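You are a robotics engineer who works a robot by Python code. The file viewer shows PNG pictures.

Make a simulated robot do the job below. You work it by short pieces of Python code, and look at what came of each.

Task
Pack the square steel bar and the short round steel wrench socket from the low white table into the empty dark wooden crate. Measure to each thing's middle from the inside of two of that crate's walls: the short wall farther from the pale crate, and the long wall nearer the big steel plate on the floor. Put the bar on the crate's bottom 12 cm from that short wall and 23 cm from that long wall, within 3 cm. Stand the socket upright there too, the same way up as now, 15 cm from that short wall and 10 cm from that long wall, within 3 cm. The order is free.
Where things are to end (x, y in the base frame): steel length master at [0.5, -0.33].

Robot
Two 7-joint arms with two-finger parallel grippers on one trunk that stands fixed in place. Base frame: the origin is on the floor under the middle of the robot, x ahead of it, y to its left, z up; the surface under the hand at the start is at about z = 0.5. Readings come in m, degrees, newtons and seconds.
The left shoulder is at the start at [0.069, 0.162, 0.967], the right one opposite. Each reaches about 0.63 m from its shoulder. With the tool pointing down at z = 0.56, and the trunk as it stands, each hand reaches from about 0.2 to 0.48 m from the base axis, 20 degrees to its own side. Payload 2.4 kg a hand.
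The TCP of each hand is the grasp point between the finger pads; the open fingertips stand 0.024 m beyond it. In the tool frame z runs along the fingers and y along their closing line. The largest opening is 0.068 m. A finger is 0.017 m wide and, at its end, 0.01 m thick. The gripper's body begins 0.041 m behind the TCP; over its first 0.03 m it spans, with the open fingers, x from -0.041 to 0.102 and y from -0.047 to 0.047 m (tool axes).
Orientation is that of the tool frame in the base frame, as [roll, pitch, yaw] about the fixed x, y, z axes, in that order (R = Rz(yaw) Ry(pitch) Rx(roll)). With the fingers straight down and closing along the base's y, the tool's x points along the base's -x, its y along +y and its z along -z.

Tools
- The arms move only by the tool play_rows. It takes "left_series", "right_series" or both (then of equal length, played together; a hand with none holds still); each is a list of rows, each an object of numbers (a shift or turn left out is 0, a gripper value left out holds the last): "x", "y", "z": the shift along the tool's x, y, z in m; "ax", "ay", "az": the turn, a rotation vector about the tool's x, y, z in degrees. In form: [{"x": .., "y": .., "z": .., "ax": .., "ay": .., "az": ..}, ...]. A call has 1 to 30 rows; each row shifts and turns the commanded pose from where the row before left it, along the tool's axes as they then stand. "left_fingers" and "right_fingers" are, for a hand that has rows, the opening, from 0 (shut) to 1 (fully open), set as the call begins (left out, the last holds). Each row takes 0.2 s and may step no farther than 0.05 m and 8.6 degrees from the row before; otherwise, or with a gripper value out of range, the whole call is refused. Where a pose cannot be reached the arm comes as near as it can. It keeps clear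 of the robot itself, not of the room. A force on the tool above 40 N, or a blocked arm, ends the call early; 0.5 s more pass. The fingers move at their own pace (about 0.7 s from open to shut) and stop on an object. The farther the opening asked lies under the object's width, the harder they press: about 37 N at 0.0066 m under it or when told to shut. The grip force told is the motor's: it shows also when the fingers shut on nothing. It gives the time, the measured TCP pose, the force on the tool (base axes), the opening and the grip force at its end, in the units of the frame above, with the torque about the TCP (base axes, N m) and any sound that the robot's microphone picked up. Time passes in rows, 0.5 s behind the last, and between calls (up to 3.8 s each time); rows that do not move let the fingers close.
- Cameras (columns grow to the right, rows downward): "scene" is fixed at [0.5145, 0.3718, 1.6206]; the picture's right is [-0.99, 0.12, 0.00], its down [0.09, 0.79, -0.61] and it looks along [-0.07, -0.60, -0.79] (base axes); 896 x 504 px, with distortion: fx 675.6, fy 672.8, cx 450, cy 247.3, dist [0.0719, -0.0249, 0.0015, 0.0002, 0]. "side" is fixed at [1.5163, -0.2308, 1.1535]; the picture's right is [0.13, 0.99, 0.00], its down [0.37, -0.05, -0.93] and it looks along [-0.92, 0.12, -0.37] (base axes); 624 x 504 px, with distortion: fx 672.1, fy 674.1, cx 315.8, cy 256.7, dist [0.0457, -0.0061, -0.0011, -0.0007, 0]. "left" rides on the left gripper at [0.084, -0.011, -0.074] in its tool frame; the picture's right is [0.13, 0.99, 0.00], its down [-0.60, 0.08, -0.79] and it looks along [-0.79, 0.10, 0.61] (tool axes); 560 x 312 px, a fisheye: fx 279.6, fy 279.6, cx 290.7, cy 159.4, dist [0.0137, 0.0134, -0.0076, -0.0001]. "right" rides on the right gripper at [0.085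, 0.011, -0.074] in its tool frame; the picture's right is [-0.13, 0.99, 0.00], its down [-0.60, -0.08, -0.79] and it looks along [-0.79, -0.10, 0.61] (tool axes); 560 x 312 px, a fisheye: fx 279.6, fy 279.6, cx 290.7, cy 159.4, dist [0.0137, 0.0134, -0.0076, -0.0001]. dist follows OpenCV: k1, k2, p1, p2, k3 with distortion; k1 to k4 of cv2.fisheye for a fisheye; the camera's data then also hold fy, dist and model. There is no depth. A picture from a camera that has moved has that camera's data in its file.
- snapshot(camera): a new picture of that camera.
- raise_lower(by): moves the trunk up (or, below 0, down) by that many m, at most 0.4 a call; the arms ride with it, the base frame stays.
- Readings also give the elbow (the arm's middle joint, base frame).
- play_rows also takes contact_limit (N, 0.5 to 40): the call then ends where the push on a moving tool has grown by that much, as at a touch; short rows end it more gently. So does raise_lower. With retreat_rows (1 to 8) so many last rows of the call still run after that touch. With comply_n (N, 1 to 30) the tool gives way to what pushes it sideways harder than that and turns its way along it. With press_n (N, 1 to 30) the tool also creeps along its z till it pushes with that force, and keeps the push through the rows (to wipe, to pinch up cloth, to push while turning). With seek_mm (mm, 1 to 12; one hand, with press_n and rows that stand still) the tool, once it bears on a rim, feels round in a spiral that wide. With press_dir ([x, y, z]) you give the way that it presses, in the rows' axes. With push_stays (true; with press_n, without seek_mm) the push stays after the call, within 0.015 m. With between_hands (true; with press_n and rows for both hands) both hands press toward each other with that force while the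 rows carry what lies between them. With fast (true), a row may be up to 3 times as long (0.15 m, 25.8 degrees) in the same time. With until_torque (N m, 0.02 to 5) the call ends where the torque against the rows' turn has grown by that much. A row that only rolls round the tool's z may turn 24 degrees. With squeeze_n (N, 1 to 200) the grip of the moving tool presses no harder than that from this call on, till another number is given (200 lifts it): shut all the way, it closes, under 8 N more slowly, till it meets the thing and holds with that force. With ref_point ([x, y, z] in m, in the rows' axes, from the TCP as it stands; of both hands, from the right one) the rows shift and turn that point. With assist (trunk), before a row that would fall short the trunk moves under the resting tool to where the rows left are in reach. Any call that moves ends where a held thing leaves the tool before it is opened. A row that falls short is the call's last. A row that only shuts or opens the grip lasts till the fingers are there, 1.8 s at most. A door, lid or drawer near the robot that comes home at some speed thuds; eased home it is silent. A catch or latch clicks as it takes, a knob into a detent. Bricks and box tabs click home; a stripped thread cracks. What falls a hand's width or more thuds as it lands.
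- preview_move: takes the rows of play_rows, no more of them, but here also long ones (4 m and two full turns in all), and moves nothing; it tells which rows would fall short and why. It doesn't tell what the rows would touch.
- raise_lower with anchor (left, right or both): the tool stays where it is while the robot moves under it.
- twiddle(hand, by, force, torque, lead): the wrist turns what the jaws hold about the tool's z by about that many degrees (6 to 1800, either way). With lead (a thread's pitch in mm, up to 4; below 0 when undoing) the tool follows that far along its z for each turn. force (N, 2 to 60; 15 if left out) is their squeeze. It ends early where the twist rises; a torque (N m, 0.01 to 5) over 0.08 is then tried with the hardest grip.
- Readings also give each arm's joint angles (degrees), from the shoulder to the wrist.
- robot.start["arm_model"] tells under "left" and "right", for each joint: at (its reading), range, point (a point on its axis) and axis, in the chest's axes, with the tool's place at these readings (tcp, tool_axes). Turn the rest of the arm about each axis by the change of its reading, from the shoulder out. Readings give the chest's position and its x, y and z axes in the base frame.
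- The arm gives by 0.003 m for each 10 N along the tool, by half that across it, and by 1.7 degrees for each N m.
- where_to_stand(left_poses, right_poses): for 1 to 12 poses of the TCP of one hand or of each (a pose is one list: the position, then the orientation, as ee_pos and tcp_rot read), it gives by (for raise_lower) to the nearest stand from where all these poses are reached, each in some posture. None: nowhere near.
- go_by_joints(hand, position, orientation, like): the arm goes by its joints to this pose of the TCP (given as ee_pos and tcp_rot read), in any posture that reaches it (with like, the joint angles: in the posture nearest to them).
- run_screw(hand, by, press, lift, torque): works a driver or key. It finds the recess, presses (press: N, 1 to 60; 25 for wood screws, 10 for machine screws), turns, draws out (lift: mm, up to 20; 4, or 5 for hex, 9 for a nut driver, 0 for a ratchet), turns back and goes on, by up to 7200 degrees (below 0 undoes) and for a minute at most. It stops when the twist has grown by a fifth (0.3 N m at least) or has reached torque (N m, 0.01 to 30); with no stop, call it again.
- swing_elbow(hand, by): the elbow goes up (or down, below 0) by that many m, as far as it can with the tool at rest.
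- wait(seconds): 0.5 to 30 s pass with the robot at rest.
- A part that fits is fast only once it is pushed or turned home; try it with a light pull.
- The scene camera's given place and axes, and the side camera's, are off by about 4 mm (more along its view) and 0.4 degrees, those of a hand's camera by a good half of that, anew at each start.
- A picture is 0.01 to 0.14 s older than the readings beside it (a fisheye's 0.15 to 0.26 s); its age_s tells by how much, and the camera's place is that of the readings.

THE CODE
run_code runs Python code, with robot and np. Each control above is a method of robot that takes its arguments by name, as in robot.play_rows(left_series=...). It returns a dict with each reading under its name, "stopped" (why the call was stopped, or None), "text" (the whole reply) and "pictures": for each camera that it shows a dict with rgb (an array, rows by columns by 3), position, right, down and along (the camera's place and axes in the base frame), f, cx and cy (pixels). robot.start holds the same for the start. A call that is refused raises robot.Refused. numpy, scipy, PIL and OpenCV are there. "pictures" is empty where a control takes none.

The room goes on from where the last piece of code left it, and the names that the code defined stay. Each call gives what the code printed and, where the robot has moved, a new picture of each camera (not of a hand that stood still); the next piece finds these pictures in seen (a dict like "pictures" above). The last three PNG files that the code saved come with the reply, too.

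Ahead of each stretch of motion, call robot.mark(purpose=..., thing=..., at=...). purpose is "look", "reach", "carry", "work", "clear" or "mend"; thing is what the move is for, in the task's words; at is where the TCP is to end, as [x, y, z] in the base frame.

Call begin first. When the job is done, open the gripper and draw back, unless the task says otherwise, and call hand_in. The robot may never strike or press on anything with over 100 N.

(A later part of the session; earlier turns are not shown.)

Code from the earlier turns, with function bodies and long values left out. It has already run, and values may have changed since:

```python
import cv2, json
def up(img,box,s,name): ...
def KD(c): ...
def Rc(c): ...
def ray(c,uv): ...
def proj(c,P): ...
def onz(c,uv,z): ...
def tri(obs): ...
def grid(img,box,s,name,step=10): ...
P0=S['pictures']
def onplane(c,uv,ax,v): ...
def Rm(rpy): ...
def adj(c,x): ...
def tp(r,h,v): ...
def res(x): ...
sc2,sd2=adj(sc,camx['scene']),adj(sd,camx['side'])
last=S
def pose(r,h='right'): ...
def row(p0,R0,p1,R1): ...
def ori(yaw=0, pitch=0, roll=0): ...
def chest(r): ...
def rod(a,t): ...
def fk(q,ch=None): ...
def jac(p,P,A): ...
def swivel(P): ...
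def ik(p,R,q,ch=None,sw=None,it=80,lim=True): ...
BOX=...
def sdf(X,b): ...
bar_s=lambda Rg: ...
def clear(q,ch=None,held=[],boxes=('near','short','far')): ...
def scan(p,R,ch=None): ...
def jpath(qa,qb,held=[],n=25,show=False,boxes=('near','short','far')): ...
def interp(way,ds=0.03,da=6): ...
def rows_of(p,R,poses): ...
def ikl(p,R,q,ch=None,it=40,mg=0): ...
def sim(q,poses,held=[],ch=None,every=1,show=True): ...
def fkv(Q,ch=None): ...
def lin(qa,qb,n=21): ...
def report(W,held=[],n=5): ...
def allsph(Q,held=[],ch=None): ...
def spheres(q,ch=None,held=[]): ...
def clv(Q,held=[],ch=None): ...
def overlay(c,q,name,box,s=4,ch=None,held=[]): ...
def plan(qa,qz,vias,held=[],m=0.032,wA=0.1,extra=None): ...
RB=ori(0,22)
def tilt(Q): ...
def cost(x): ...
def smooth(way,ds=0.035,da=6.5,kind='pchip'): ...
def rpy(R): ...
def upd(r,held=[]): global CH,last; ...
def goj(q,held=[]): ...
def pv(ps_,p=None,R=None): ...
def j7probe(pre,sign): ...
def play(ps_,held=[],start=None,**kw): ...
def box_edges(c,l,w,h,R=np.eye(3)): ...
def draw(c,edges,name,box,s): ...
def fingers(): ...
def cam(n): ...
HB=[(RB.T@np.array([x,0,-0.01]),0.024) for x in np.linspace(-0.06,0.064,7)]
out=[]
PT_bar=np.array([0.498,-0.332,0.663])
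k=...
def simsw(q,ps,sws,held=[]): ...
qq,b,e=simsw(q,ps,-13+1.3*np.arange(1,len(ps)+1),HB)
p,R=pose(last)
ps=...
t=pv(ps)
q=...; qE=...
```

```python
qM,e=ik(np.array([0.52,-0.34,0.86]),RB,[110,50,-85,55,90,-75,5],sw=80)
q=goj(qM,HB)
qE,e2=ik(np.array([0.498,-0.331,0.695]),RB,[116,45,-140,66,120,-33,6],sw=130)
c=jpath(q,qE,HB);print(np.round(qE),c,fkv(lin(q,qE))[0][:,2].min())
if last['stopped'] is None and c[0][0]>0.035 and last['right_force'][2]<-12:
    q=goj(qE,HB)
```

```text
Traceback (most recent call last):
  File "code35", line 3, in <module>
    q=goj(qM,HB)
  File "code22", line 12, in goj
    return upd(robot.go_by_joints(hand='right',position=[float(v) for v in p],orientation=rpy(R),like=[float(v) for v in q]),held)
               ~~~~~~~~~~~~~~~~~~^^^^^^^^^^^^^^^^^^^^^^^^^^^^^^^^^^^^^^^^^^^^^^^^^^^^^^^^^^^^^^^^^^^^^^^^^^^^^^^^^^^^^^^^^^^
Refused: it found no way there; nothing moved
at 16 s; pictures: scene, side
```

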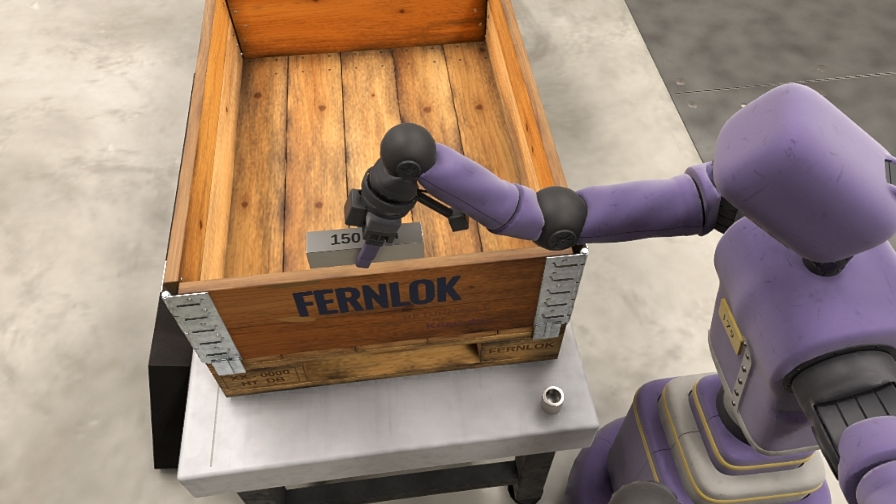

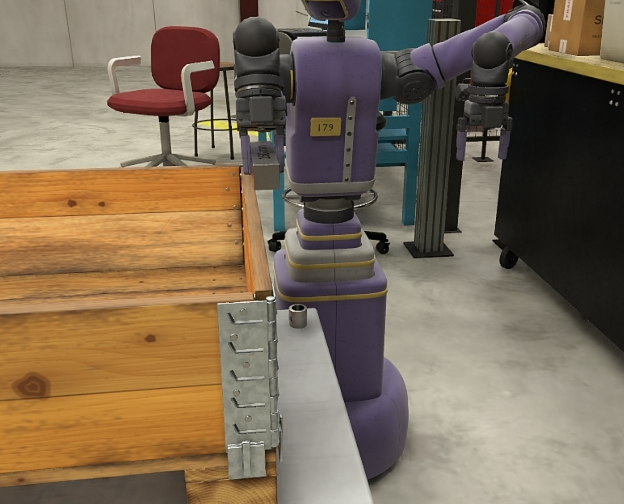

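```python
for mid,sw in (([0.52,-0.34,0.89],75),([0.52,-0.34,0.89],60)):
    qM,e=ik(np.array(mid),RB,[110,50,-85,55,90,-75,5],sw=sw);print(mid,sw,np.round(qM),jpath(q,qM,HB),tilt(lin(q,qM)).max())
    try:
        q=goj(qM,HB);break
    except robot.Refused as ex: print(ex)
```

```text
[0.52, -0.34, 0.89] 75 [106.  51. -75.  56.  80. -84.   4.] ((0.055, 'held', 'short', np.float64(0.0)), np.float64(0.214)) 13.46150258333069
it found no way there; nothing moved
[0.52, -0.34, 0.89] 60 [ 96.  48. -55.  56.  67. -91.   2.] ((0.055, 'held', 'short', np.float64(0.0)), np.float64(0.189)) 8.78651387325323
t 18.2 stopped None pos [0.5221, -0.3418, 0.8902] [179.8, 21.9, 179.9] F [0.3, -1.0, -14.1] T [-0.01, 0.04, 0.03] gap 0.0348 36.5 
  q [ 95.8  47.7 -52.8  56.5  66.  -92.2   2.2] elbow [0.2449, -0.3252, 0.9646] chest [0.0569, -0.0013, 0.9717] sw 59 (0.087, 'elbow', 'near') model err [-0.0033  0.0004  0.0036]
at 18 s; pictures: scene, right, side
```

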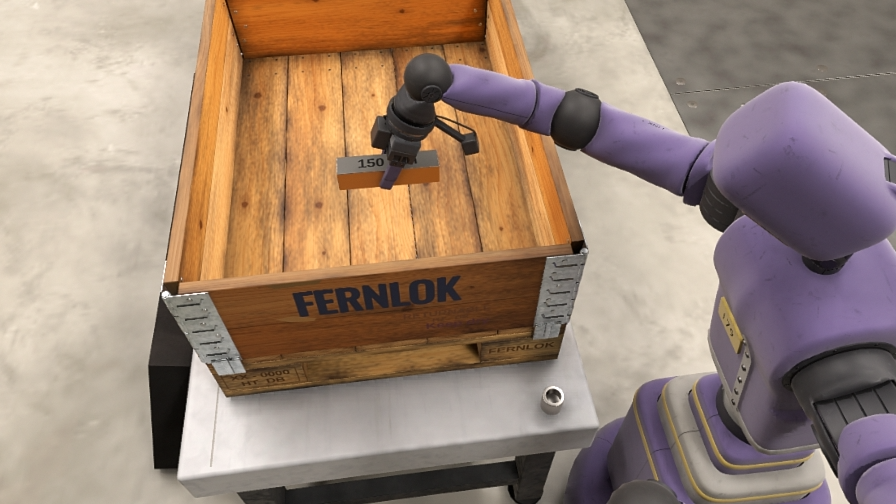

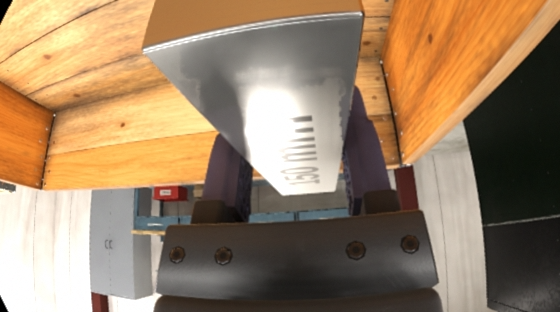

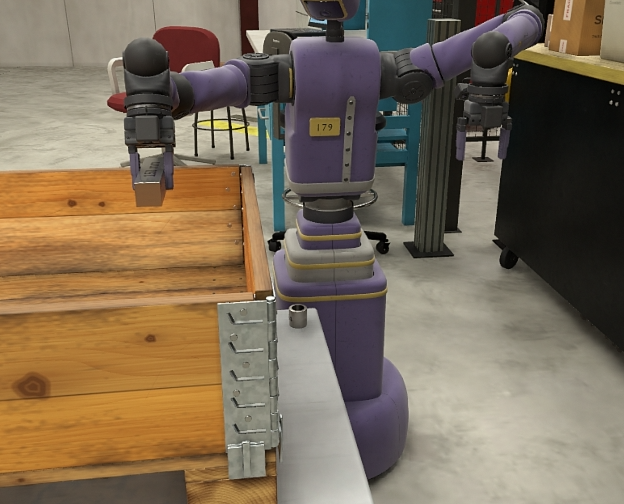

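```python
cands=[]
for end in ([0.498,-0.335,0.695],[0.498,-0.34,0.70],[0.498,-0.34,0.73]):
    for sw in (132,126,120):
        qE,e2=ik(np.array(end),RB,[116,45,-140,66,120,-33,6],sw=sw);c=jpath(q,qE,HB);tl=tilt(lin(q,qE)).max()
        print(end,sw,np.round(qE),c,round(tl,1),fkv(lin(q,qE))[0][:,2].min().round(3))
        if c[0][0]>=0.033:cands.append(qE)
for qE in cands[:4]:
    try:
        print('try',np.round(qE));q=goj(qE,HB);break
    except robot.Refused as ex: print(ex)
```

```text
[0.498, -0.335, 0.695] 132 [ 108.   47. -139.   64.  115.  -32.    7.] ((0.033, 'tool', 'short', np.float64(0.54)), np.float64(0.237)) 2.1 0.695
[0.498, -0.335, 0.695] 126 [ 105.   50. -132.   64.  108.  -35.    9.] ((0.045, 'tool', 'short', np.float64(0.5)), np.float64(0.226)) 2.6 0.695
[0.498, -0.335, 0.695] 120 [ 102.   51. -124.   64.  102.  -38.   11.] ((0.054, 'tool', 'short', np.float64(0.54)), np.float64(0.218)) 2.8 0.695
[0.498, -0.34, 0.7] 132 [ 109.   48. -140.   63.  116.  -32.    5.] ((0.035, 'tool', 'short', np.float64(0.54)), np.float64(0.233)) 2.0 0.7
[0.498, -0.34, 0.7] 126 [ 106.   50. -132.   63.  109.  -35.    8.] ((0.047, 'tool', 'short', np.float64(0.5)), np.float64(0.221)) 2.4 0.7
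[0.498, -0.34, 0.7] 120 [ 102.   52. -124.   63.  103.  -39.    9.] ((0.056, 'tool', 'short', np.float64(0.54)), np.float64(0.213)) 2.7 0.7
[0.498, -0.34, 0.73] 132 [ 117.   49. -144.   67.  117.  -35.    6.] ((0.033, 'tool', 'short', np.float64(0.5)), np.float64(0.211)) 3.1 0.73
[0.498, -0.34, 0.73] 126 [ 114.   51. -137.   67.  110.  -38.    9.] ((0.045, 'tool', 'short', np.float64(0.5)), np.float64(0.197)) 3.6 0.73
[0.498, -0.34, 0.73] 120 [ 110.   53. -129.   67.  104.  -41.   10.] ((0.055, 'tool', 'short', np.float64(0.5)), np.float64(0.187)) 3.8 0.73
try [ 108.   47. -139.   64.  115.  -32.    7.]
t 20.5 stopped None pos [0.4989, -0.3374, 0.6947] [-179.9, 21.8, -179.8] F [-0.3, -0.2, -13.6] T [0.02, 0.03, -0.01] gap 0.0348 36.8 
  q [ 106.8   49.6 -133.5   64.1  109.1  -35.     8.8] elbow [0.2414, -0.3311, 0.9614] chest [0.0574, -0.0019, 0.9695] sw 127 (0.067, 'fore', 'near') model err [-0.0011  0.0006  0.002 ]
at 20 s; pictures: scene, right, side
```

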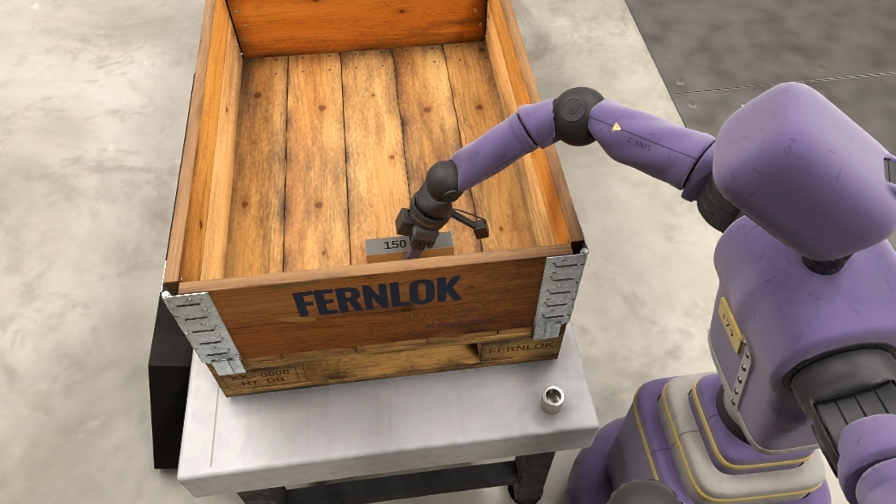

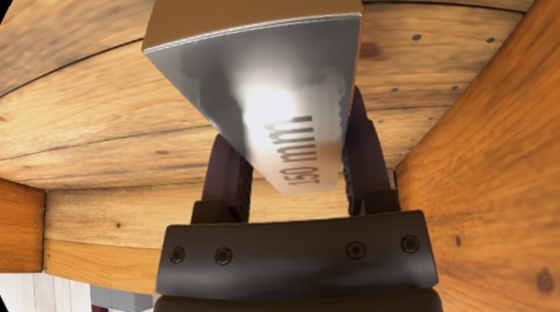

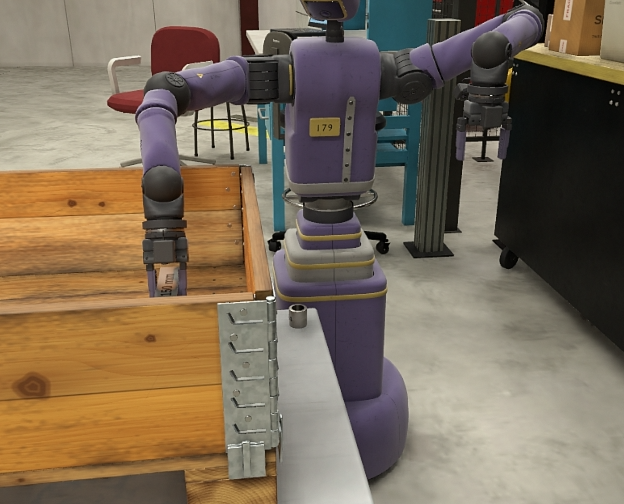

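```python
p,R=pose(last)
q=play([(np.array([0.498,-0.331,0.672]),R),(np.array([0.498,-0.331,0.656]),R)],HB,contact_limit=9)
```

```text
t 23.0 stopped stopped in row 2 (right hand): the force on the tool changed by as much as was asked; the commanded pose now lies on the row's line, as far along as the tool got pos [0.4989, -0.3298, 0.6606] [-180.0, 21.7, -179.7] F [-0.2, -0.1, -14.0] T [-0.04, 0.05, 0.02] gap 0.0348 36.9 
  q [  97.7   47.6 -127.7   59.9  106.   -32.4    9.7] elbow [0.246, -0.3241, 0.94] chest [0.0572, -0.0017, 0.97] sw 126 (0.044, 'fore', 'near') model err [-0.0028  0.0001  0.0015]
   right joints allow a turn about the tool's z of [170.0, -180.0]
   stopped in row 2 (right hand) the force on the tool changed by as much as was asked; the commanded pose now lies on the row's line, as far along as the tool got
at 23 s; pictures: scene, right, side
```

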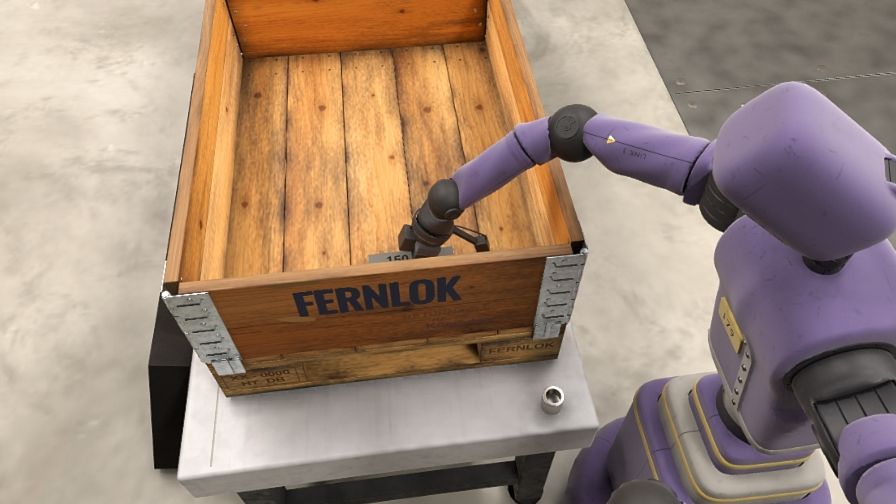

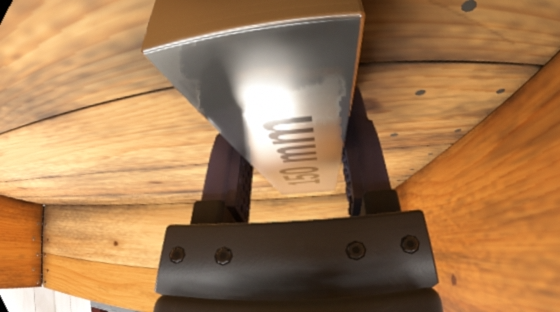

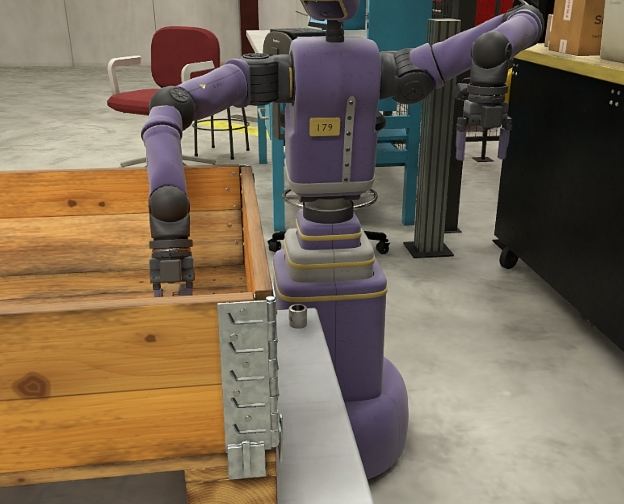

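```python
p,R=pose(last)
q=play([(p+[0,0,-0.003],R)],HB)
if last['right_force'][2]>-10:
    robot.mark(purpose='clear',thing='square steel bar',at=[0.49,-0.335,0.75])
    q=upd(robot.play_rows(right_series=[{}],right_fingers=1))
```

```text
t 23.4 stopped None pos [0.4992, -0.3298, 0.6605] [179.9, 21.7, -179.8] F [1.6, -1.6, -3.7] T [0.11, 0.29, 0.07] gap 0.0348 37.0 
  q [  96.9   47.3 -126.8   58.7  106.9  -32.8    8.3] elbow [0.2456, -0.3265, 0.9377] chest [0.0547, -0.0011, 0.97] sw 125 (0.042, 'fore', 'near') model err [-0.0041 -0.      0.0014]
   right joints allow a turn about the tool's z of [170.0, -180.0]
t 24.9 stopped None pos [0.4978, -0.3289, 0.6598] [180.0, 22.1, -179.9] F [0.5, -0.6, -0.2] T [-0.02, 0.01, 0.01] gap 0.0678 0.1 
  q [  97.2   47.7 -127.    59.7  105.9  -32.2    9.4] elbow [0.2427, -0.3261, 0.9352] chest [0.0556, -0.0001, 0.9708] sw 125 (0.043, 'fore', 'near') model err [-0.0021  0.0007  0.0038]
   left_mean force [0.0, 0.15, 0.14]
   right_mean force [0.05, 0.01, -4.4]
   right joints allow a turn about the tool's z of [170.0, -180.0]
at 25 s; pictures: scene, right, side
```

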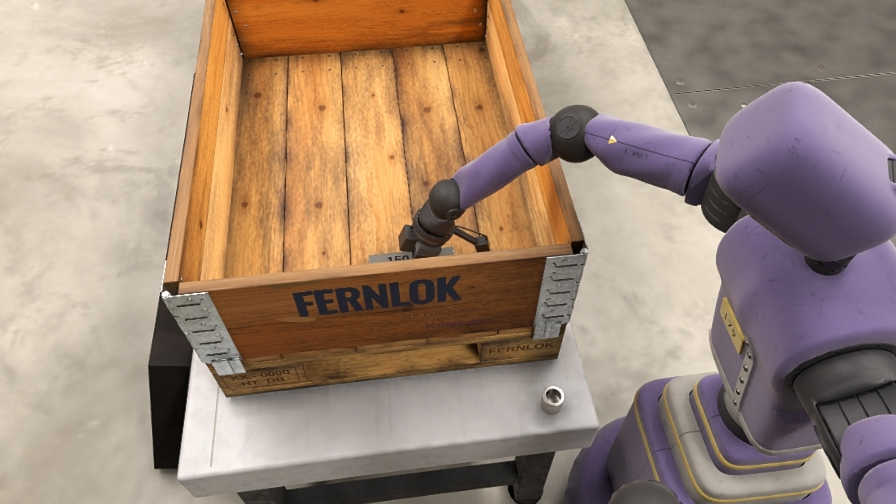

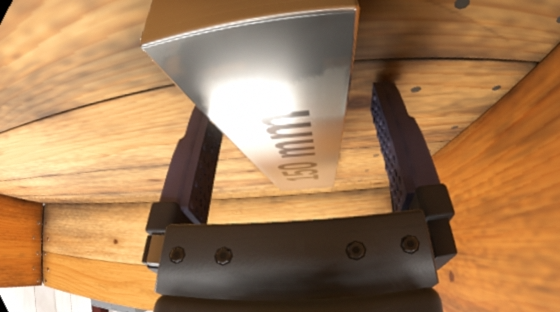

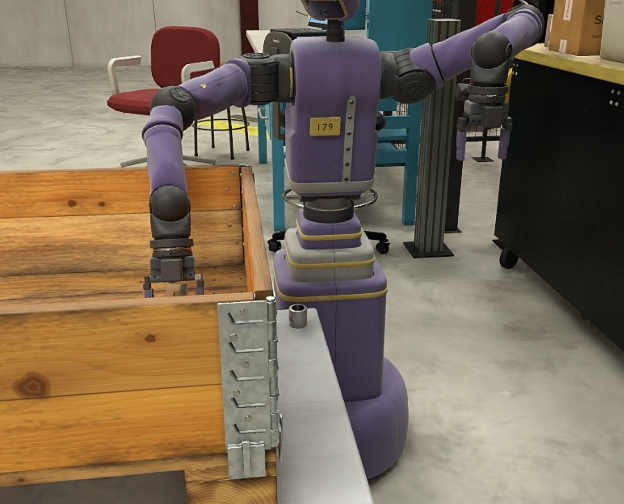

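```python
BOX['bar']=([0.425,-0.3475,0.633],[0.575,-0.3125,0.668])
p,R=pose(last)
qU,e=ik(p+[0,-0.003,0.07],RB,q,sw=122)
qM,e=ik(np.array([0.52,-0.32,0.89]),RB,[96,48,-55,56,67,-91,2],sw=55)
qT,e=ik(np.array([0.562,-0.135,0.905]),ori(0,25),[95,-10,25,50,-30,-100,-5],sw=-28)
print(np.round(qT));report([qU,qM,qT],n=4)
pT,RT=fk(qT)[:2]
ps=smooth([(pT,RT),([0.53,-0.085,0.85],ori(0,24)),([0.44,-0.075,0.72],ori(0,16)),([0.33,-0.09,0.62],ori(0,4)),([0.285,-0.103,0.588],ori(0,0))],0.04)
for end in (-20,-10,0,10):
    print(end,len(ps),[np.round(k) if i==0 else k for i,k in enumerate(simsw(qT,ps,np.linspace(-22,end,len(ps))))])
for yaw in (-60,-45,45,60):
    for sw in (115,128):
        k,e=ik(np.array([0.369,-0.36,0.662]),ori(yaw,0),[104,66,-128,81,97,-55,12-yaw],sw=sw);print(yaw,sw,np.round(k),round(e,4),clear(k),clear(k,boxes=('bar',)))
```

```text
[  89.  -16.   25.   57.  -29. -102.  -11.]
[ 92.  45. -47.  60.  62. -95.   6.] ((0.03, 'tool', 'short', np.float64(0.5)), np.float64(0.193))
   0.0 [ 0.498 -0.332  0.73 ] z [ 0.37  0.   -0.93] el [ 0.234 -0.339  0.979] 122 (0.073, 'tool', 'short')
   0.33 [ 0.529 -0.294  0.79 ] z [ 0.4   0.01 -0.92] el [ 0.245 -0.329  0.972] 100 (0.035, 'tool', 'short')
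   0.67 [ 0.538 -0.292  0.849] z [ 0.41 -0.   -0.91] el [ 0.251 -0.322  0.965] 78 (0.034, 'tool', 'short')
   1.0 [ 0.52 -0.32  0.89] z [ 0.37  0.   -0.93] el [ 0.253 -0.319  0.955] 55 (0.073, 'tool', 'short')
[  89.  -16.   25.   57.  -29. -102.  -11.] ((0.051, 'tool', 'short', np.float64(1.0)), np.float64(0.24))
   0.0 [ 0.52 -0.32  0.89] z [ 0.37  0.   -0.93] el [ 0.253 -0.319  0.955] 55 (0.073, 'tool', 'short')
   0.33 [ 0.567 -0.254  0.945] z [ 0.57 -0.04 -0.82] el [ 0.293 -0.254  0.95 ] 29 (0.064, 'upper', 'near')
   0.67 [ 0.58  -0.199  0.953] z [ 0.59 -0.04 -0.81] el [ 0.31  -0.181  0.944] 0 (0.057, 'upper', 'near')
   1.0 [ 0.562 -0.135  0.905] z [ 0.42  0.   -0.91] el [ 0.304 -0.107  0.939] -28 (0.051, 'tool', 'short')
-20 12 [array([   3.,  -14.,   -3.,  110.,  -14., -101.,   -2.]), (0.036, 'tool', 'short', 12), np.float64(0.0)]
-10 12 [array([   4.,   -6.,   -9.,  110.,   -7., -103.,    7.]), (0.036, 'tool', 'short', 12), np.float64(0.0)]
0 12 [array([   6.,    2.,  -15.,  110.,    0., -104.,   15.]), (0.036, 'tool', 'short', 12), np.float64(0.0)]
10 12 [array([   8.,    9.,  -22.,  110.,    7., -103.,   24.]), (0.029, 'fore', 'short', 12), np.float64(0.0)]
-60 115 [  96.   68. -117.   81.   93.  -58.   73.] 0.0 (0.017, 'fore', 'near') (0.013, 'tool', 'bar')
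-60 128 [ 111.   63. -141.   81.  103.  -49.   71.] 0.0 (0.028, 'fore', 'near') (0.013, 'tool', 'bar')
-45 115 [  96.   68. -117.   81.   93.  -58.   58.] 0.0 (0.017, 'fore', 'near') (0.02, 'tool', 'bar')
-45 128 [ 111.   63. -141.   81.  103.  -49.   56.] 0.0 (0.022, 'tool', 'near') (0.02, 'tool', 'bar')
45 115 [  96.   68. -117.   81.   93.  -58.  -33.] 0.0 (0.005, 'tool', 'near') (0.041, 'tool', 'bar')
45 128 [ 111.   63. -141.   81.  104.  -49.  -34.] 0.0 (0.005, 'tool', 'near') (0.041, 'tool', 'bar')
60 115 [  96.   68. -117.   81.   94.  -58.  -48.] 0.0 (0.017, 'fore', 'near') (0.031, 'tool', 'bar')
60 128 [ 111.   63. -141.   81.  104.  -49.  -49.] 0.0 (0.023, 'tool', 'near') (0.031, 'tool', 'bar')
at 25 s; pictures: none, as the robot has not moved
```

```python
p,R=pose(last)
q=play([(p+d,R) for d in np.array([[-0.002,0,0.02],[-0.004,-0.003,0.06],[-0.004,-0.007,0.10]])])
robot.mark(purpose='reach',thing='short round steel wrench socket',at=[0.282,-0.104,0.529])
ok=last['stopped'] is None
for tgt in (qM,qT):
    c=jpath(q,tgt);print(c)
    ok=ok and c[0][0]>0.028
    if not ok:break
    q=goj(tgt);ok=last['stopped'] is None
if ok and swivel(fk(q)[2])<-17:
    p,R=pose(last)
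    ps=smooth([(p,R),([0.53,-0.085,0.85],ori(0,24)),([0.44,-0.073,0.72],ori(0,16)),([0.33,-0.088,0.62],ori(0,4)),([0.285,-0.103,0.59],ori(0,0))],0.04)
    t=pv(ps);print(t)
    if t.startswith('every'):q=play(ps)
```

```text
t 26.0 stopped None pos [0.4944, -0.3364, 0.758] [-179.9, 22.1, -179.9] F [0.8, 0.2, -0.5] T [0.05, 0.01, -0.03] gap 0.0678 0.1 
  q [ 110.5   58.1 -118.3   72.6   95.6  -50.1   14. ] elbow [0.2153, -0.3515, 0.9781] chest [0.0554, -0.0001, 0.9706] sw 110 (0.076, 'tool', 'short') model err [-0.0018  0.001   0.0021]
   right joints allow a turn about the tool's z of [160.0, -180.0]
((0.05, 'tool', 'short', np.float64(0.5)), np.float64(0.148))
t 28.7 stopped None pos [0.5212, -0.3203, 0.8897] [-179.9, 22.0, 180.0] F [-0.4, 0.2, -0.7] T [0.02, 0.02, 0.05] gap 0.0678 0.0 
  q [ 91.4  45.4 -45.6  61.5  60.9 -95.8   5.9] elbow [0.2496, -0.32, 0.9531] chest [0.0557, 0.0, 0.9703] sw 54 (0.074, 'tool', 'short') model err [-0.0033  0.0006  0.0022]
((0.05, 'tool', 'short', np.float64(1.0)), np.float64(0.239))
t 30.8 stopped None pos [0.5641, -0.133, 0.9046] [180.0, 24.7, -179.8] F [-0.7, 0.9, -0.4] T [0.01, 0.0, 0.0] gap 0.0678 0.1 
  q [  88.4  -15.6   23.2   57.3  -28.2 -103.5  -10.3] elbow [0.3006, -0.1066, 0.9379] chest [0.0553, 0.0006, 0.9718] sw -27 (0.053, 'tool', 'short') model err [-0.0042 -0.0004  0.0025]
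every row is in reach
t 34.2 stopped None pos [0.288, -0.1065, 0.5873] [-179.9, 0.0, 179.8] F [-1.1, -0.4, -0.3] T [-0.02, -0.02, 0.04] gap 0.0678 0.2 
  q [   4.6   -4.1   -9.8  109.9   -5.5 -103.6    8.2] elbow [0.0669, -0.1424, 0.7294] chest [0.0534, 0.0003, 0.9714] sw -7 (0.031, 'tool', 'short') model err [-0.0028 -0.0014  0.0023]
   right joints allow a turn about the tool's z of [10.0, -270.0]
at 34 s; pictures: scene, right, side
```

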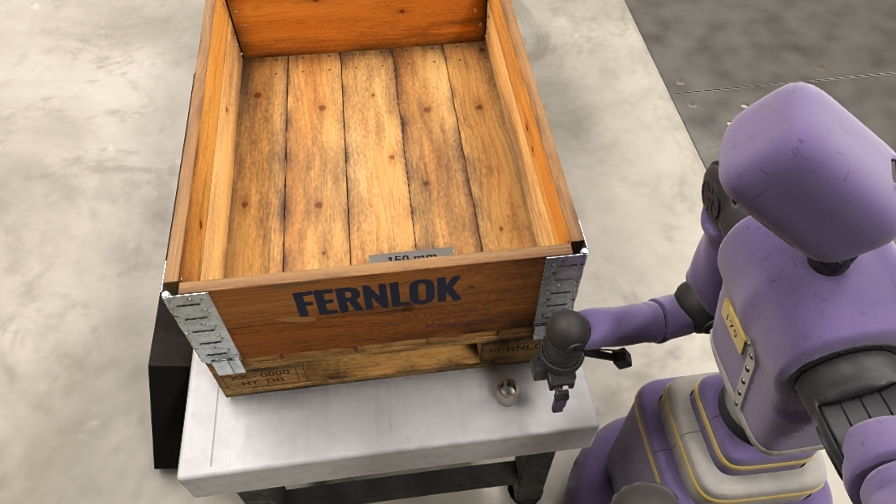

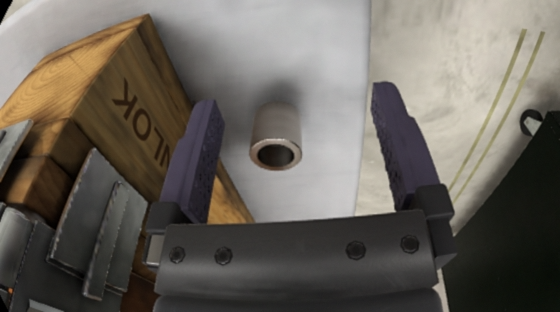

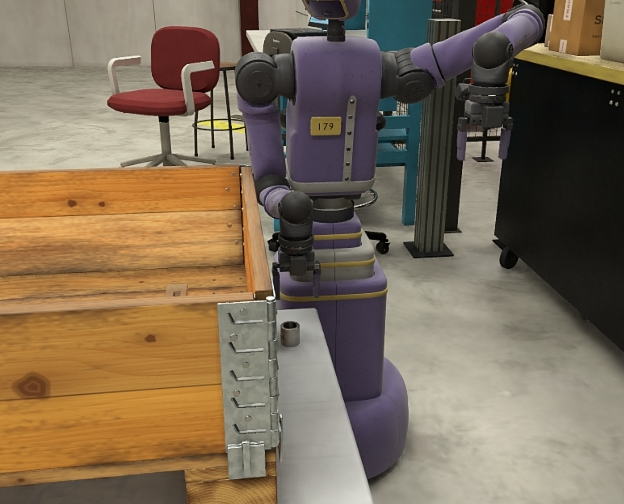

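```python
print(last['text'][-600:])
snap={n:robot.snapshot(camera=n)['pictures'][n] for n in('scene','side','right')}
grid(snap['scene']['rgb'],(480,370,540,415),14,'a.png');grid(snap['side']['rgb'],(265,310,315,355),14,'b.png');grid(snap['right']['rgb'],(230,90,330,185),8,'c.png')
```

```text
5.8, 113.1, -80.3, 42.0]
left_elbow: [0.1606, 0.3586, 1.0733]
right_ee_pos: [0.288, -0.1065, 0.5873]
right_tcp_rot: [-179.9, 0.0, 179.8]
right_force: [-1.1, -0.4, -0.3]
right_wrist_torque: [-0.02, -0.02, 0.04]
right_finger_gap: 0.0678
right_finger_force: 0.2
right_joint angles: [4.6, -4.1, -9.8, 109.9, -5.5, -103.6, 8.2]
right_elbow: [0.0669, -0.1424, 0.7294]
right joints allow a turn about the tool's z of: [10.0, -270.0]
trunk travel left (down, up): [-0.184, 0.666]
chest position: [0.0534, 0.0003, 0.9714]
chest axes: [[0.9794, -0.0003, -0.2019], [0.0, 1.0, -0.0013], [0.2019, 0.0013, 0.9794]]
at 34 s; pictures: a.png, b.png, c.png
```

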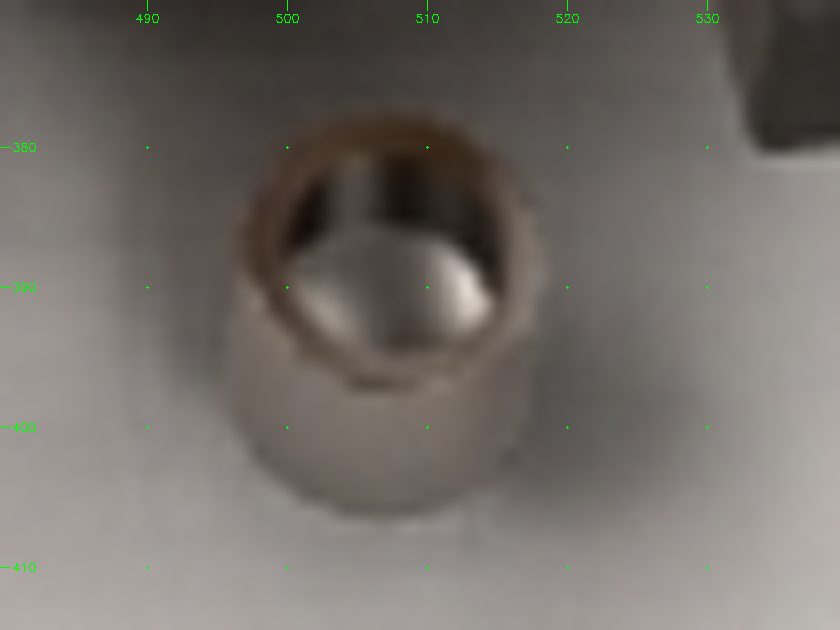

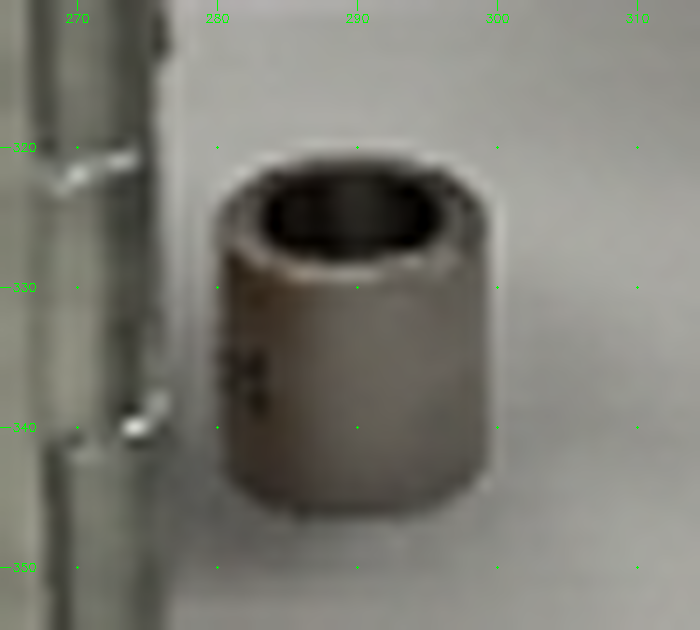

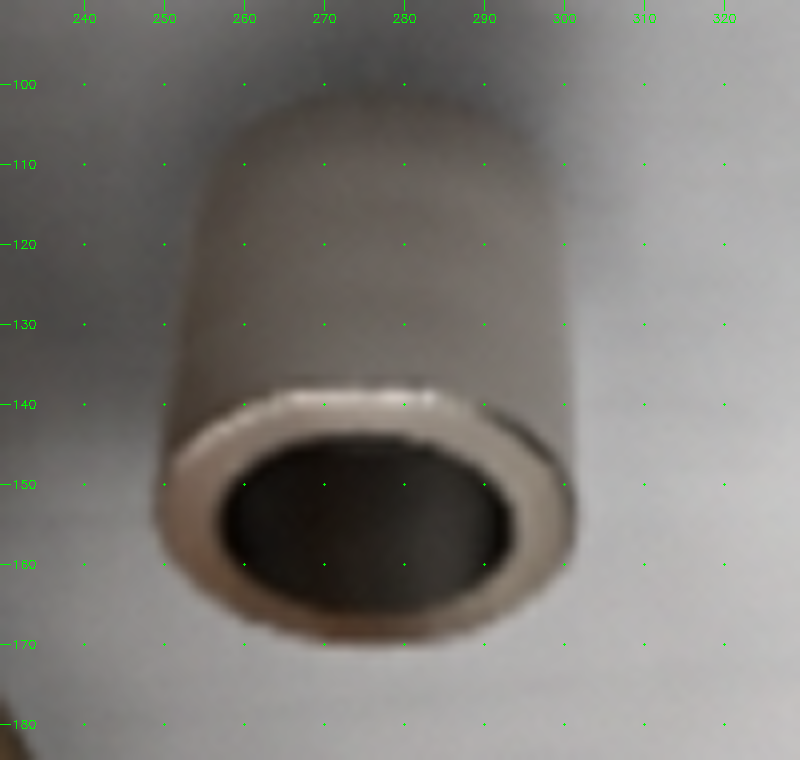

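```python
o1=(sc2,(507.6,387.4));o2=(sd2,(289.6,324.9));o3=(snap['right'],(275.3,155.7))
print(tri([o1,o2]),tri([o1,o2,o3]),onz(*o3,0.537))
Sx=tri([o1,o2])[0]
# has the crate moved?
for n,box in (('scene',(150,260,470,380)),('side',(0,300,280,480))):
    x0,y0,x1,y1=box;g=lambda im:cv2.cvtColor(im[y0:y1,x0:x1],cv2.COLOR_RGB2GRAY).astype(np.float32)
    print(n,cv2.phaseCorrelate(g(P0[n]['rgb']),g(snap[n]['rgb'])))
for sw in (-20,-7,-3,0,5):
    k,e=ik(np.array([Sx[0],Sx[1],0.529]),ori(),q,sw=sw);X,r,n=spheres(k);d=np.minimum(sdf(X,BOX['short']),sdf(X,BOX['near']))-r;n=np.array(n)
    print(sw,np.round(k),{a:round(d[n==a].min(),3) for a in('upper','elbow','fore','tool')})
```

```text
(array([ 0.3568, -0.1281,  0.5371]), [array([-0. ,  0.1]), array([-0.1, -0.1])]) (array([ 0.3578, -0.128 ,  0.5384]), [array([-0.5, -0.1]), array([ 0. , -0.4]), array([ 0.2, -1.2])]) [ 0.3609 -0.1287  0.537 ]
scene ((-0.010736997603231657, 0.013315759289277196), 0.9866334385673206)
side ((0.012914285695813987, 0.01898699111258395), 0.9377063144872217)
-20 [ 23. -13.  10.  75. -14. -84.  -6.] {'upper': np.float64(0.096), 'elbow': np.float64(0.078), 'fore': np.float64(0.025), 'tool': np.float64(0.011)}
-7 [ 22.  -5.  -1.  75.  -5. -85.   2.] {'upper': np.float64(0.087), 'elbow': np.float64(0.064), 'fore': np.float64(0.019), 'tool': np.float64(0.011)}
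-3 [ 22.  -3.  -4.  75.  -2. -85.   5.] {'upper': np.float64(0.084), 'elbow': np.float64(0.06), 'fore': np.float64(0.014), 'tool': np.float64(0.011)}
0 [ 22.  -1.  -6.  75.   0. -85.   7.] {'upper': np.float64(0.082), 'elbow': np.float64(0.057), 'fore': np.float64(0.01), 'tool': np.float64(0.011)}
5 [ 23.   2. -10.  75.   4. -85.  10.] {'upper': np.float64(0.079), 'elbow': np.float64(0.053), 'fore': np.float64(0.003), 'tool': np.float64(0.011)}
at 34 s; pictures: none, as the robot has not moved
```

```python
PS=np.array([0.3575,-0.128,0.5295])
robot.mark(purpose='reach',thing='short round steel wrench socket',at=[float(v) for v in PS])
k,e=ik(np.array([0.354,-0.122,0.575]),ori(),q,sw=-28);print(np.round(k),jpath(q,k),fkv(lin(q,k))[0][:,2].min())
q=goj(k)
def cyl(c,r,z0,z1):
    a=np.linspace(0,2*np.pi,25);return [(np.array([c[0]+r*np.cos(u),c[1]+r*np.sin(u),z]),np.array([c[0]+r*np.cos(v),c[1]+r*np.sin(v),z])) for z in(z0,z1) for u,v in zip(a[:-1],a[1:])]
E=cyl(PS,0.018,0.5,0.537)+fingers()
draw(cam('right'),E,'a.png',(150,0,460,200),4);draw(cam('side'),E,'c.png',(250,250,360,370),7)
```

```text
[ 22. -20.  13.  89. -22. -94. -12.] ((0.012, 'tool', 'short', np.float64(0.58)), np.float64(0.075)) 0.575000018852255
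t 35.4 stopped None pos [0.3548, -0.1221, 0.5752] [-180.0, -0.1, 179.9] F [0.3, -0.2, 0.3] T [-0.01, 0.01, -0.03] gap 0.0678 0.0 
  q [ 20.1 -14.5   6.5  90.2 -15.3 -96.9  -6.3] elbow [0.1295, -0.106, 0.74] chest [0.0538, 0.0011, 0.9703] sw -19 (0.017, 'tool', 'short') model err [-0.0025 -0.      0.0021]
at 35 s; pictures: scene, right, side, a.png, c.png
```

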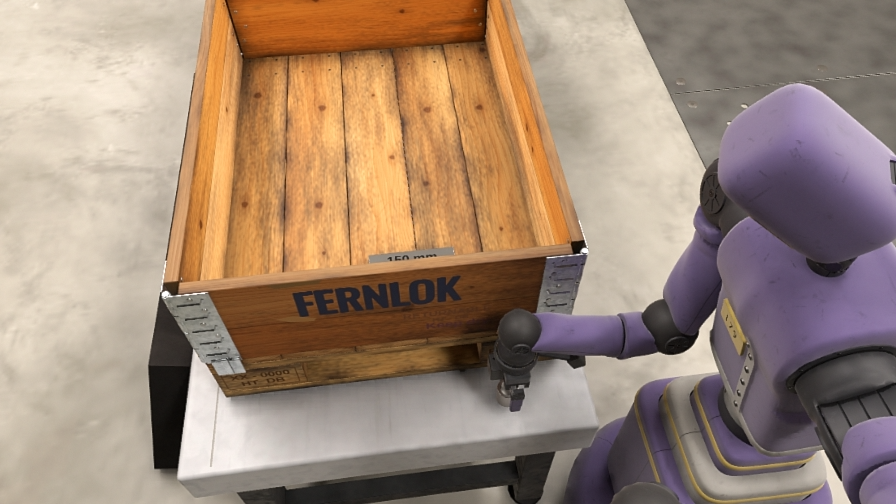

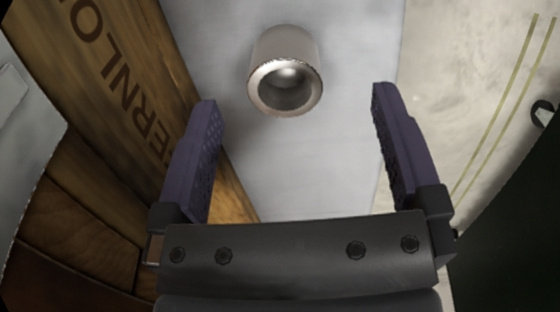

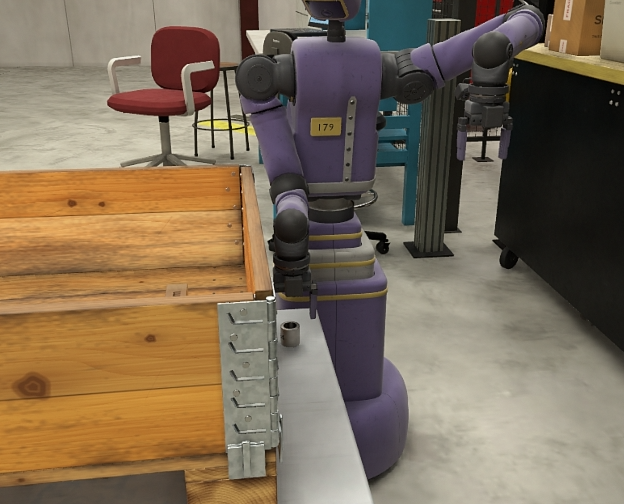

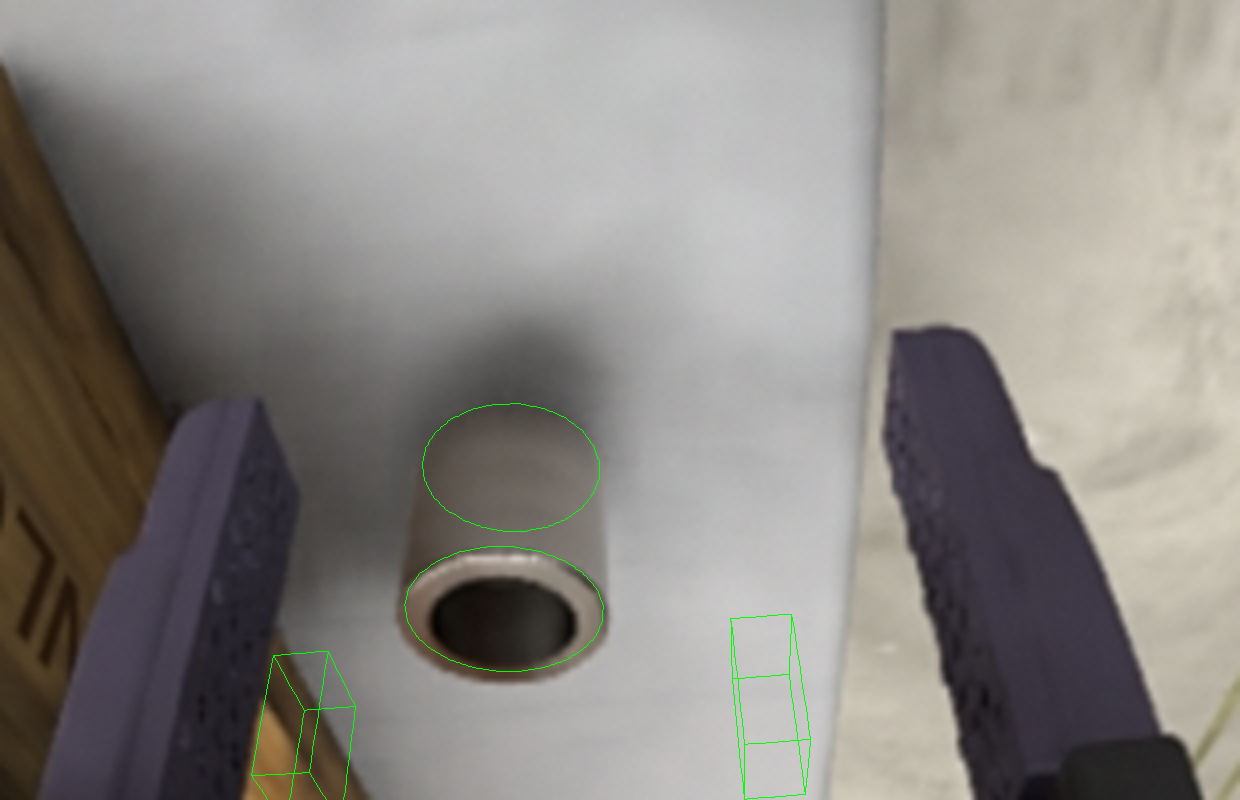

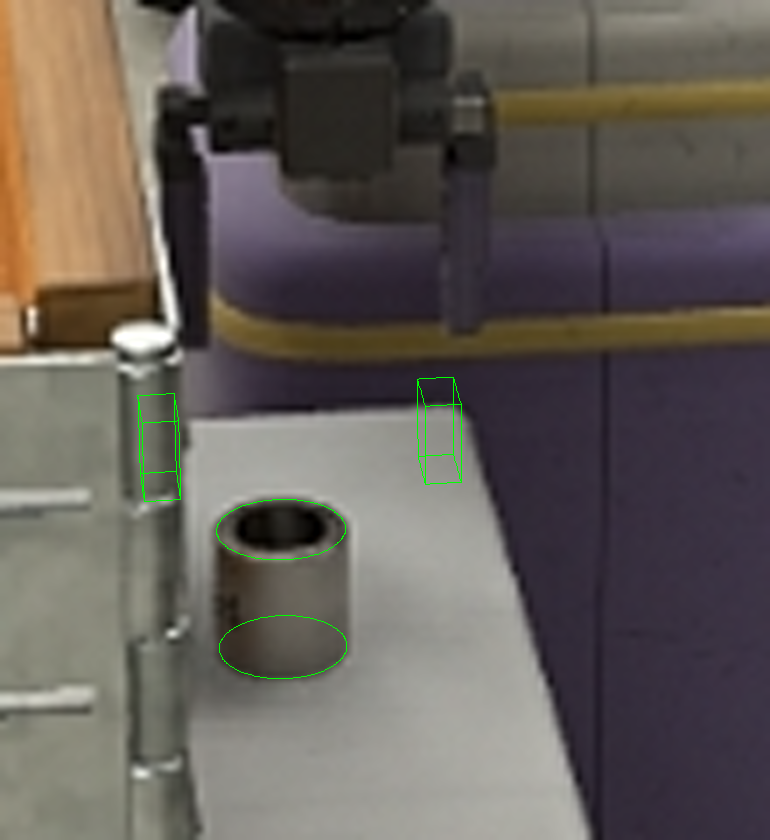

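```python
m=onz(seen['right'],(285,88.5),0.538);print(m)
assert np.linalg.norm(m[:2]-PS[:2])<0.005
q=play([(np.array([0.357,-0.1265,0.562]),ori()),(np.array([0.358,-0.128,0.542]),ori()),(np.array([0.358,-0.128,0.5305]),ori())],right_fingers=0.85)
if last['stopped'] is None and np.linalg.norm(pose(last)[0]-PS)<0.004 and np.linalg.norm(last['right_force'])<4:
    q=upd(robot.play_rows(right_series=[{}],right_fingers=0))
```

```text
[ 0.3558 -0.1248  0.538 ]
t 36.4 stopped None pos [0.3591, -0.126, 0.529] [-179.9, -0.1, 179.8] F [-0.1, -0.1, 0.1] T [0.0, -0.01, -0.01] gap 0.0579 0.1 
  q [ 21.9 -10.1   5.1  75.8 -11.  -85.4  -2.3] elbow [0.1382, -0.1197, 0.7403] chest [0.0538, 0.001, 0.9707] sw -15 (0.012, 'tool', 'short') model err [-0.0027 -0.0005  0.0021]
   right joints allow a turn about the tool's z of [30.0, -220.0]
t 37.5 stopped None pos [0.3576, -0.1257, 0.5294] [179.8, -0.1, -179.8] F [-0.2, 0.8, 0.8] T [0.03, 0.0, 0.02] gap 0.0365 37.2 
  q [ 21.8 -10.1   5.2  76.2 -10.6 -85.5  -2.7] elbow [0.138, -0.1201, 0.7367] chest [0.0539, 0.001, 0.9707] sw -15 (0.013, 'tool', 'short') model err [-0.0008 -0.0004  0.0026]
   left_mean force [-0.12, -0.14, 0.21]
   right_mean force [-0.12, 0.06, 0.32]
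   right joints allow a turn about the tool's z of [30.0, -220.0]
at 38 s; pictures: scene, right, side
```

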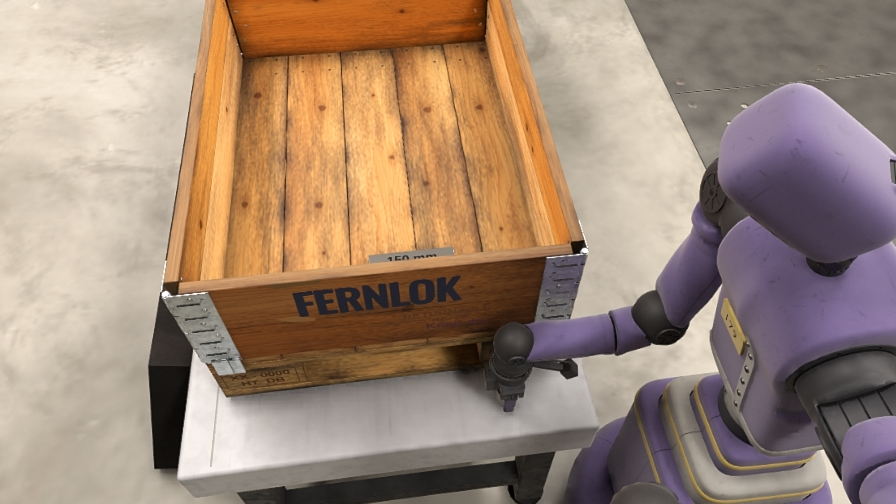

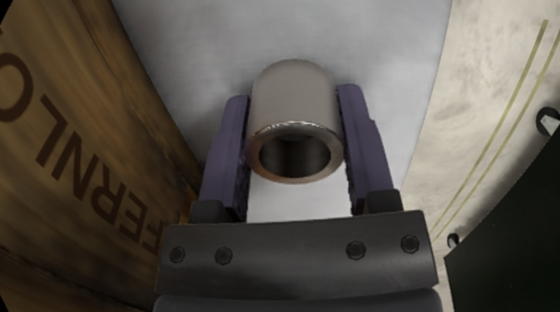

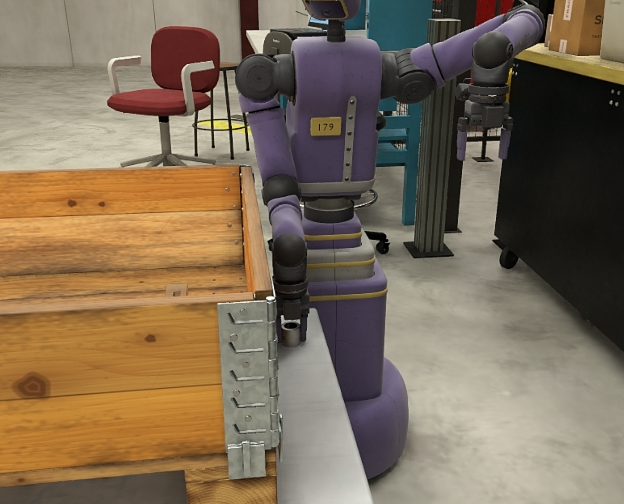

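```python
HS=[([0,0,0.012],0.025)]
grasp_s=pose(last);p,R=pose(last)
def tl(Q): return np.degrees(np.arccos(-fkv(Q)[1][:,2,2]))
ps=smooth([(p,R),(p+[0.002,0.006,0.03],ori()),([0.40,-0.085,0.64],ori(0,5)),([0.47,-0.07,0.76],ori(0,14)),([0.53,-0.09,0.868],ori(0,21)),([0.548,-0.135,0.902],ori(0,22)),([0.548,-0.17,0.908],ori(0,22))],0.04)
for end in (-12,-6,0,5):
    qq,b,e=simsw(q,ps,np.linspace(-14,end,len(ps)),HS);print(end,len(ps),np.round(qq),b,e)
print(pv(ps))
qq,b,e=simsw(q,ps,np.linspace(-14,-4,len(ps)),HS)
qE,e=ik(np.array([0.373,-0.362,0.70]),ori(-55,0),[111,63,-141,81,103,-49,66],sw=126);print(np.round(qE),e,clear(qE))
for mid,le in (([0.44,-0.35,0.88],8),([0.40,-0.37,0.88],3),([0.40,-0.37,0.86],0),([0.38,-0.38,0.87],0)):
    for sw in (70,85,100):
        qM,e=ik(np.array(mid),ori(-45,le),[100,60,-65,75,80,-90,50],sw=sw)
        print(mid,sw,np.round(qM),jpath(qq,qM,HS),round(tl(lin(qq,qM)).max()),jpath(qM,qE,HS),round(tl(lin(qM,qE)).max()))
```

```text
-12 13 [  86.   -4.   11.   59.  -12. -111.   -8.] (0.021, 'tool', 'short', 1) 0.0
-6 13 [  86.   -2.    6.   59.   -6. -111.   -4.] (0.021, 'tool', 'short', 1) 0.0
0 13 [  86.    1.    1.   59.    1. -111.   -1.] (0.021, 'tool', 'short', 1) 0.0
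5 13 [  86.    4.   -4.   59.    6. -111.    2.] (0.021, 'tool', 'short', 1) 0.0
every row is in reach
[ 123.   64. -147.   84.  106.  -54.   65.] 2.6593009989287057e-08 (0.04, 'tool', 'near')
code46:4: RuntimeWarning: invalid value encountered in arccos
  def tl(Q): return np.degrees(np.arccos(-fkv(Q)[1][:,2,2]))
Traceback (most recent call last):
  File "code46", line 14, in <module>
    print(mid,sw,np.round(qM),jpath(qq,qM,HS),round(tl(lin(qq,qM)).max()),jpath(qM,qE,HS),round(tl(lin(qM,qE)).max()))
                                                                                          ~~~~~^^^^^^^^^^^^^^^^^^^^^^
ValueError: cannot convert float NaN to integer
at 38 s; pictures: scene, side
```

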